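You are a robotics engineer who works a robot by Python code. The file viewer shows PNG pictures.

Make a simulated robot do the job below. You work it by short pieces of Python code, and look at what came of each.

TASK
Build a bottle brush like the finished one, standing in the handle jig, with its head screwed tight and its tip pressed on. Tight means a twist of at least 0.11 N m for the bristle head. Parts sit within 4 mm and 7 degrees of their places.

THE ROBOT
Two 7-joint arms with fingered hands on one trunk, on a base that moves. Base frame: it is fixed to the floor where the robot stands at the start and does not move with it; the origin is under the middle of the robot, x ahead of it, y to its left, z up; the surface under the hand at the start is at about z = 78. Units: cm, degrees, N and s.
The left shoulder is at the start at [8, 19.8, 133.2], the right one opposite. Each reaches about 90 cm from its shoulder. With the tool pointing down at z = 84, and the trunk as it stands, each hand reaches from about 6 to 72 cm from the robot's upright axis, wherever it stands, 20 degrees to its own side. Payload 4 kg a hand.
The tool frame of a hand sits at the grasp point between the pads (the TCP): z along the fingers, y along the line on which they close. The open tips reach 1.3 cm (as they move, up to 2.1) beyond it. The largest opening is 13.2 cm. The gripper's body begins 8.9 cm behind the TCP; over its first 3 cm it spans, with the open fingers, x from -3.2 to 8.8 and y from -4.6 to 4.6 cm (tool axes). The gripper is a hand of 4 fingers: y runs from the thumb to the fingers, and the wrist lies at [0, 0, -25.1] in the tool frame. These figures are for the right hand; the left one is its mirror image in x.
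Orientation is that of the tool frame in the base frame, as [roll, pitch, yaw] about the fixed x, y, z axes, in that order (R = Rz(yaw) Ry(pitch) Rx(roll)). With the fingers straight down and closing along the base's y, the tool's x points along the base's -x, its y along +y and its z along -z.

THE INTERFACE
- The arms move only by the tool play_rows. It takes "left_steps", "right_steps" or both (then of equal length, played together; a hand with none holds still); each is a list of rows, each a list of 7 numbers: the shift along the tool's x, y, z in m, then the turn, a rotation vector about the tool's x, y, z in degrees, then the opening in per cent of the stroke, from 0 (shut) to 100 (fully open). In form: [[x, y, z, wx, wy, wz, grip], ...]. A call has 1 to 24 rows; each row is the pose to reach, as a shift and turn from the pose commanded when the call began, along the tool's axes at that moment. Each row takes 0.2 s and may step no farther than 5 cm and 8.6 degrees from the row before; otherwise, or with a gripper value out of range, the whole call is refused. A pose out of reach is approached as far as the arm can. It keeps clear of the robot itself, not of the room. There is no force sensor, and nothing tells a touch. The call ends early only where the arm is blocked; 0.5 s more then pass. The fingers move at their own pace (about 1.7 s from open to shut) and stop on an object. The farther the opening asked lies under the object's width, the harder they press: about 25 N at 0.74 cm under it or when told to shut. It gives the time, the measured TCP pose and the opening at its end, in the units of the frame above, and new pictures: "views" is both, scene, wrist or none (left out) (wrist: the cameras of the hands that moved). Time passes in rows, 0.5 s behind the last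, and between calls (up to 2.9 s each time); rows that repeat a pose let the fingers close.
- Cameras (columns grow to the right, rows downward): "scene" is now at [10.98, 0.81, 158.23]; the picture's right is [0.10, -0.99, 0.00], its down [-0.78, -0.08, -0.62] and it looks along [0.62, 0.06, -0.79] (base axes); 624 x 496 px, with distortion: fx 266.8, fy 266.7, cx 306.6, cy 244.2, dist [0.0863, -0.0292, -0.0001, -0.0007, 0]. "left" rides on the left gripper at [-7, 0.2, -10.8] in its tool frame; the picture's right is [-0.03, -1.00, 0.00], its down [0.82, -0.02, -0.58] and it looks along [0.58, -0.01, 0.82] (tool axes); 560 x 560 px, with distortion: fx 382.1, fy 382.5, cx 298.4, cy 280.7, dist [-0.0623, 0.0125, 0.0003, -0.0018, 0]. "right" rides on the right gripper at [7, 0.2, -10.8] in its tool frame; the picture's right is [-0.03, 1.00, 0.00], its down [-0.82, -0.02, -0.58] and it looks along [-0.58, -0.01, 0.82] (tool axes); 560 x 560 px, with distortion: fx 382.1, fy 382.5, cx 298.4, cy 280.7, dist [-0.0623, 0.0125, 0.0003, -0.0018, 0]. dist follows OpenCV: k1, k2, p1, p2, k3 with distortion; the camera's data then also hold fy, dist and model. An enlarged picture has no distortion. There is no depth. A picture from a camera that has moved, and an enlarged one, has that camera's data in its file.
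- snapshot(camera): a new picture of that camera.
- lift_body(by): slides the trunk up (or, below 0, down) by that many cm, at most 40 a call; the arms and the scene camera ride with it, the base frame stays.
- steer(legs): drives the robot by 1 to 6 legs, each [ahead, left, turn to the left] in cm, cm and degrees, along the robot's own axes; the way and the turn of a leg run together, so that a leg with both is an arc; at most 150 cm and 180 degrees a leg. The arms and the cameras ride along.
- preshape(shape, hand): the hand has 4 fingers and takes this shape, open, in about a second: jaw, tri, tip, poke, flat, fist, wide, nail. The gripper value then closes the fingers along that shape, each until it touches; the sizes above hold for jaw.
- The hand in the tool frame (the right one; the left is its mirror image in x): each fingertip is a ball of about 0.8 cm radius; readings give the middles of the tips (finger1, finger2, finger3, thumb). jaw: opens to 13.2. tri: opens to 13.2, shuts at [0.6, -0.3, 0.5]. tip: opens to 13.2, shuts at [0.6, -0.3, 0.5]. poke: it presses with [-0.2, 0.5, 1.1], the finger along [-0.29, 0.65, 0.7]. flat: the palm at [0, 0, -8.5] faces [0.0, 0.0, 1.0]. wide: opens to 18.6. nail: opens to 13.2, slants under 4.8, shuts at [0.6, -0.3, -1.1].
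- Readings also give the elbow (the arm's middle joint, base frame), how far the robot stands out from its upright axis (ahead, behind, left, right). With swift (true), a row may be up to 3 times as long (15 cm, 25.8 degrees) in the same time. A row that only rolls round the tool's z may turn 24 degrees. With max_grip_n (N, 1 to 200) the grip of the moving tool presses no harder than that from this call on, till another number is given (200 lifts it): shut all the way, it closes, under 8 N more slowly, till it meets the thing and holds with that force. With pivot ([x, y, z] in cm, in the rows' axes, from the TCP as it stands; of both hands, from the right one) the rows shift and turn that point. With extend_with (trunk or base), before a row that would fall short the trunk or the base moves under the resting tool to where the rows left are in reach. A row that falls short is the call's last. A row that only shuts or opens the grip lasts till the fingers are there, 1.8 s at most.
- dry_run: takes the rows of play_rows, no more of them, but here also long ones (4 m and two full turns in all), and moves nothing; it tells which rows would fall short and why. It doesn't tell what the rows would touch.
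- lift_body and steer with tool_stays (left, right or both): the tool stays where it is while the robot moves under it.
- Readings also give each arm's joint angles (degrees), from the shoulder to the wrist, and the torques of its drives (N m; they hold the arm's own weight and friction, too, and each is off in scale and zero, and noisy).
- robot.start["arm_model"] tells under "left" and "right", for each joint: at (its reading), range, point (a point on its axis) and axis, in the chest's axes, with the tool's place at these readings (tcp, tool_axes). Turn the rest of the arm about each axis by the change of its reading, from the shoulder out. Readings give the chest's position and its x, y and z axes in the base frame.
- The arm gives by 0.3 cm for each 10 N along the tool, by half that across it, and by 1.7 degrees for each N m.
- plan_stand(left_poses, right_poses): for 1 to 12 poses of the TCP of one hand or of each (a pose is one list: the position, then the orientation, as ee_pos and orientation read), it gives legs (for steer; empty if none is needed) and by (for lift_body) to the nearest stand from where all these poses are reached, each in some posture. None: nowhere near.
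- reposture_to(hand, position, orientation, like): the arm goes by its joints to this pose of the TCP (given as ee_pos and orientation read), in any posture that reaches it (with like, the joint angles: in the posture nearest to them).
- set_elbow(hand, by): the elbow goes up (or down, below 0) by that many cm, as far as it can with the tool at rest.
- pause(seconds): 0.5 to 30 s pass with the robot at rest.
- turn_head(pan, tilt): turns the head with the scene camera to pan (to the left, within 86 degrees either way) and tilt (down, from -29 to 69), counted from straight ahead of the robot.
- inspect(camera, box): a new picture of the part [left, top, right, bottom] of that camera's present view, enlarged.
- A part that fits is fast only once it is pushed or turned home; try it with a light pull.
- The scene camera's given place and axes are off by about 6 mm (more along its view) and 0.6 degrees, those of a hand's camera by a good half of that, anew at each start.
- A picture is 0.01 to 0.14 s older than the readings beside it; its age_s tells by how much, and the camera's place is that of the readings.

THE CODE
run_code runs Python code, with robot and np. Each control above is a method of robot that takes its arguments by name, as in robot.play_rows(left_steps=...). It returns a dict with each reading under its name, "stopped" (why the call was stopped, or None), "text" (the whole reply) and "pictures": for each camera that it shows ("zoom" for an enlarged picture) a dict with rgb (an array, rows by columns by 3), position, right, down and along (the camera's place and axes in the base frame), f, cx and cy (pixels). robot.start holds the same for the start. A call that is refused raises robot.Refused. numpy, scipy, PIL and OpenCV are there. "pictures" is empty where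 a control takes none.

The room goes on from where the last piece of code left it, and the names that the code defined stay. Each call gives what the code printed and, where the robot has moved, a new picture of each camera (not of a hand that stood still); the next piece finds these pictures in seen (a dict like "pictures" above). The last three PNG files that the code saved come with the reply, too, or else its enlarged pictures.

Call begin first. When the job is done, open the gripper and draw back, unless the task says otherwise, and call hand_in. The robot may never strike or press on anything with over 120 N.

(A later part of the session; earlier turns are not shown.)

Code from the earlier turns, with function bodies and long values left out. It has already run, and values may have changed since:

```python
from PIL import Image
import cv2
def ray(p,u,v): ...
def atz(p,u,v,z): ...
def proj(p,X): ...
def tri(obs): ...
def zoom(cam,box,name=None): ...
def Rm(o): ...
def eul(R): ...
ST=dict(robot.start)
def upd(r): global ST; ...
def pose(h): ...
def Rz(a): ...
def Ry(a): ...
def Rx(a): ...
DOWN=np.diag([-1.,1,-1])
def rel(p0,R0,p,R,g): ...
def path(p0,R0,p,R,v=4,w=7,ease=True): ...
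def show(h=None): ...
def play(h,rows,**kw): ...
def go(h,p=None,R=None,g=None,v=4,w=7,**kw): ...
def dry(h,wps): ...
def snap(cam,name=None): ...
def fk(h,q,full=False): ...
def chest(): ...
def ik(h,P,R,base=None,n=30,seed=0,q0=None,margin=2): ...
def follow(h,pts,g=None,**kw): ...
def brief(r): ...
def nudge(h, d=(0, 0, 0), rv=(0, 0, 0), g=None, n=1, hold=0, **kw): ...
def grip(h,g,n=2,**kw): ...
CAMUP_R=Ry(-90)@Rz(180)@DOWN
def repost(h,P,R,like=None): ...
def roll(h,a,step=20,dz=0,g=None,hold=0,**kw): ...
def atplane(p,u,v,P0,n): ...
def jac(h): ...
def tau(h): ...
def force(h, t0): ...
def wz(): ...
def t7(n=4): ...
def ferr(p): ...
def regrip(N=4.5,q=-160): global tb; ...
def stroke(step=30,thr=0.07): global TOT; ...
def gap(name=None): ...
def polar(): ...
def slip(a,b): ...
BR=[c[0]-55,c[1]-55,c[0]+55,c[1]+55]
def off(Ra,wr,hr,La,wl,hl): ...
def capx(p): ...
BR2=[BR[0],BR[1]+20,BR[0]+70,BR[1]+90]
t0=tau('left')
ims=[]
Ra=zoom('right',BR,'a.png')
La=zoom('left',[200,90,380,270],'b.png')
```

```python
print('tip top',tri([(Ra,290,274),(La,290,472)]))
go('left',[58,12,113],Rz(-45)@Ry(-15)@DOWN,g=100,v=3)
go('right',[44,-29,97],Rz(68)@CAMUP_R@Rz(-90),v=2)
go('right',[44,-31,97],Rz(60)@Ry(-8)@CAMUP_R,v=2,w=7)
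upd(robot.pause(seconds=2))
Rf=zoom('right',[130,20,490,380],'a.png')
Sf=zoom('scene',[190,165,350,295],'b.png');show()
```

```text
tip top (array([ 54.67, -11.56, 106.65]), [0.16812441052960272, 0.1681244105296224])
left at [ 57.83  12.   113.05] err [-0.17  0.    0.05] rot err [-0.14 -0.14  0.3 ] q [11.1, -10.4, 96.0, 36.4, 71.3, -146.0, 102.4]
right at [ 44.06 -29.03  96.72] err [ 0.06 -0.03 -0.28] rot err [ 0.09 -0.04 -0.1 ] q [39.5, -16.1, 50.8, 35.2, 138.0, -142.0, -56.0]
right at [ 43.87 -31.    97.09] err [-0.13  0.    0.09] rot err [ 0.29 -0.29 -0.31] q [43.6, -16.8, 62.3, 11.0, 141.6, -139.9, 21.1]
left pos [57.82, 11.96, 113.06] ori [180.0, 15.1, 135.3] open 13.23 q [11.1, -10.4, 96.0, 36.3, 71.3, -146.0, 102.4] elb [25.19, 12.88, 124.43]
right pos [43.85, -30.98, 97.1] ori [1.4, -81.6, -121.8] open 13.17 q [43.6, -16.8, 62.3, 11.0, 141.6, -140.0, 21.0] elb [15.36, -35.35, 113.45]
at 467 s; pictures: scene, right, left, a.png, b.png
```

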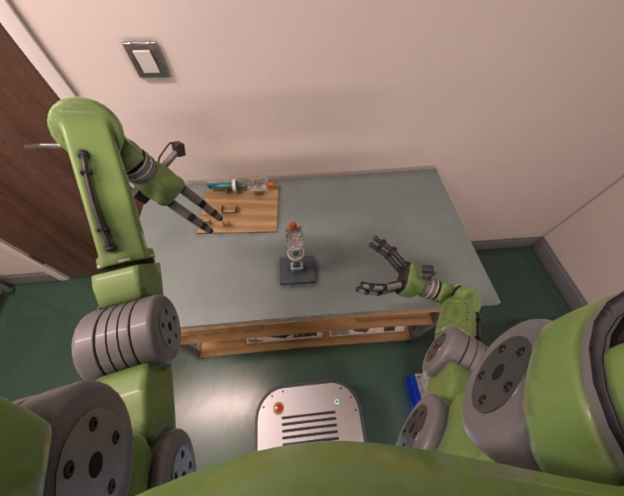

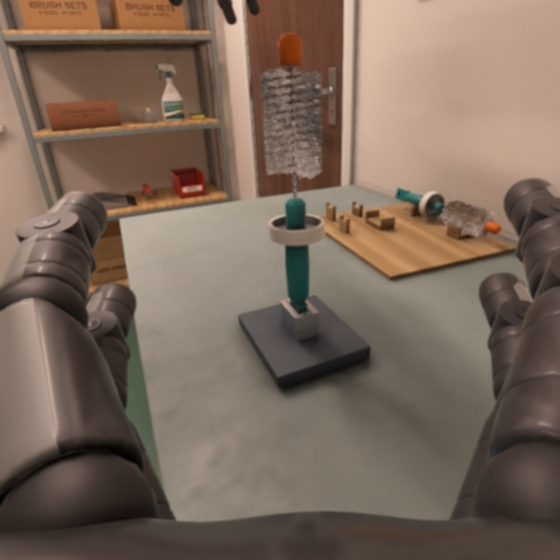

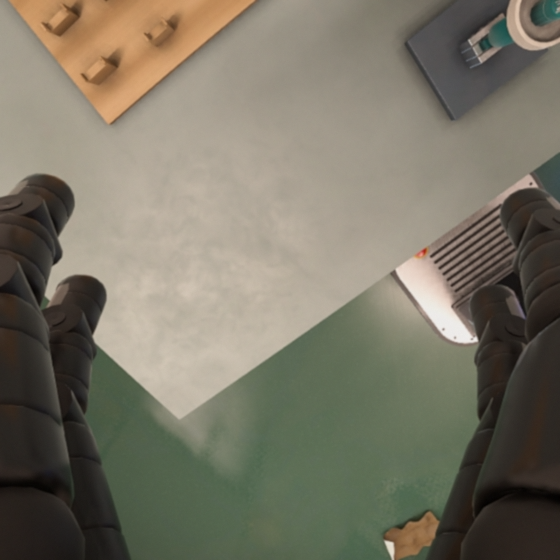

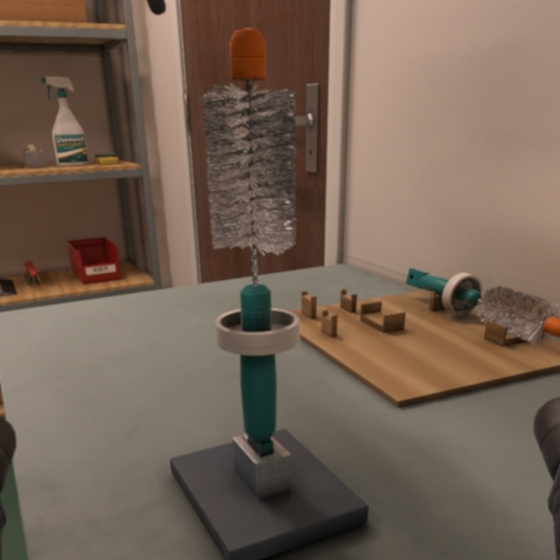

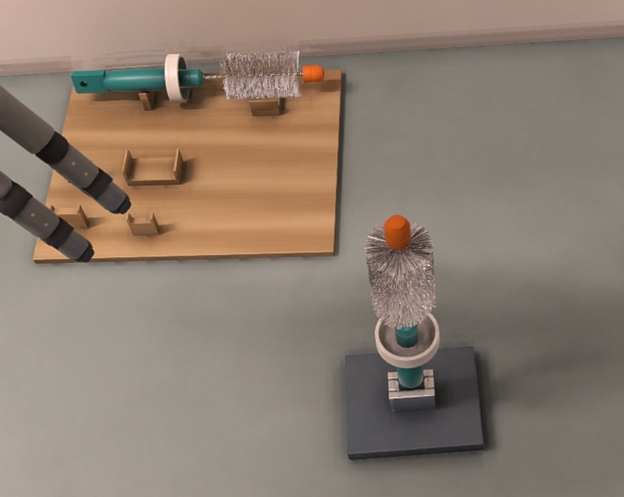

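```python
a=Rz(60)@[1,0,0];Z={}
for n_,uv in dict(tip_top=(247,29),tip_base=(249,80),ferrule_top=(256,288),guard_rim=(258,320),jig_top=(262,449)).items():
    Z[n_]=atplane(Rf,*uv,[54.7,-11.45,0],a);print(n_,Z[n_])
f=Z['ferrule_top'][2]
print('built: tip base',Z['tip_base'][2]-f,'tip top',Z['tip_top'][2]-f,'guard rim',f-Z['guard_rim'][2],'tang end (slot 2.8 deep)',f-Z['jig_top'][2]+2.8)
print('model: 10.9 13.1 2.1 13.9')
```

```text
tip_top [ 54.61 -11.4  106.31]
tip_base [ 54.64 -11.42 104.1 ]
ferrule_top [ 54.73 -11.47  93.21]
guard_rim [ 54.8  -11.51  91.2 ]
jig_top [ 54.87 -11.55  81.92]
built: tip base 10.884947942567877 tip top 13.09439704021841 guard rim 2.007217181131182 tang end (slot 2.8 deep) 14.095375083699455
model: 10.9 13.1 2.1 13.9
at 467 s; pictures: none, as the robot has not moved
```

Request:
hand_in()

```text
Handed in.
```

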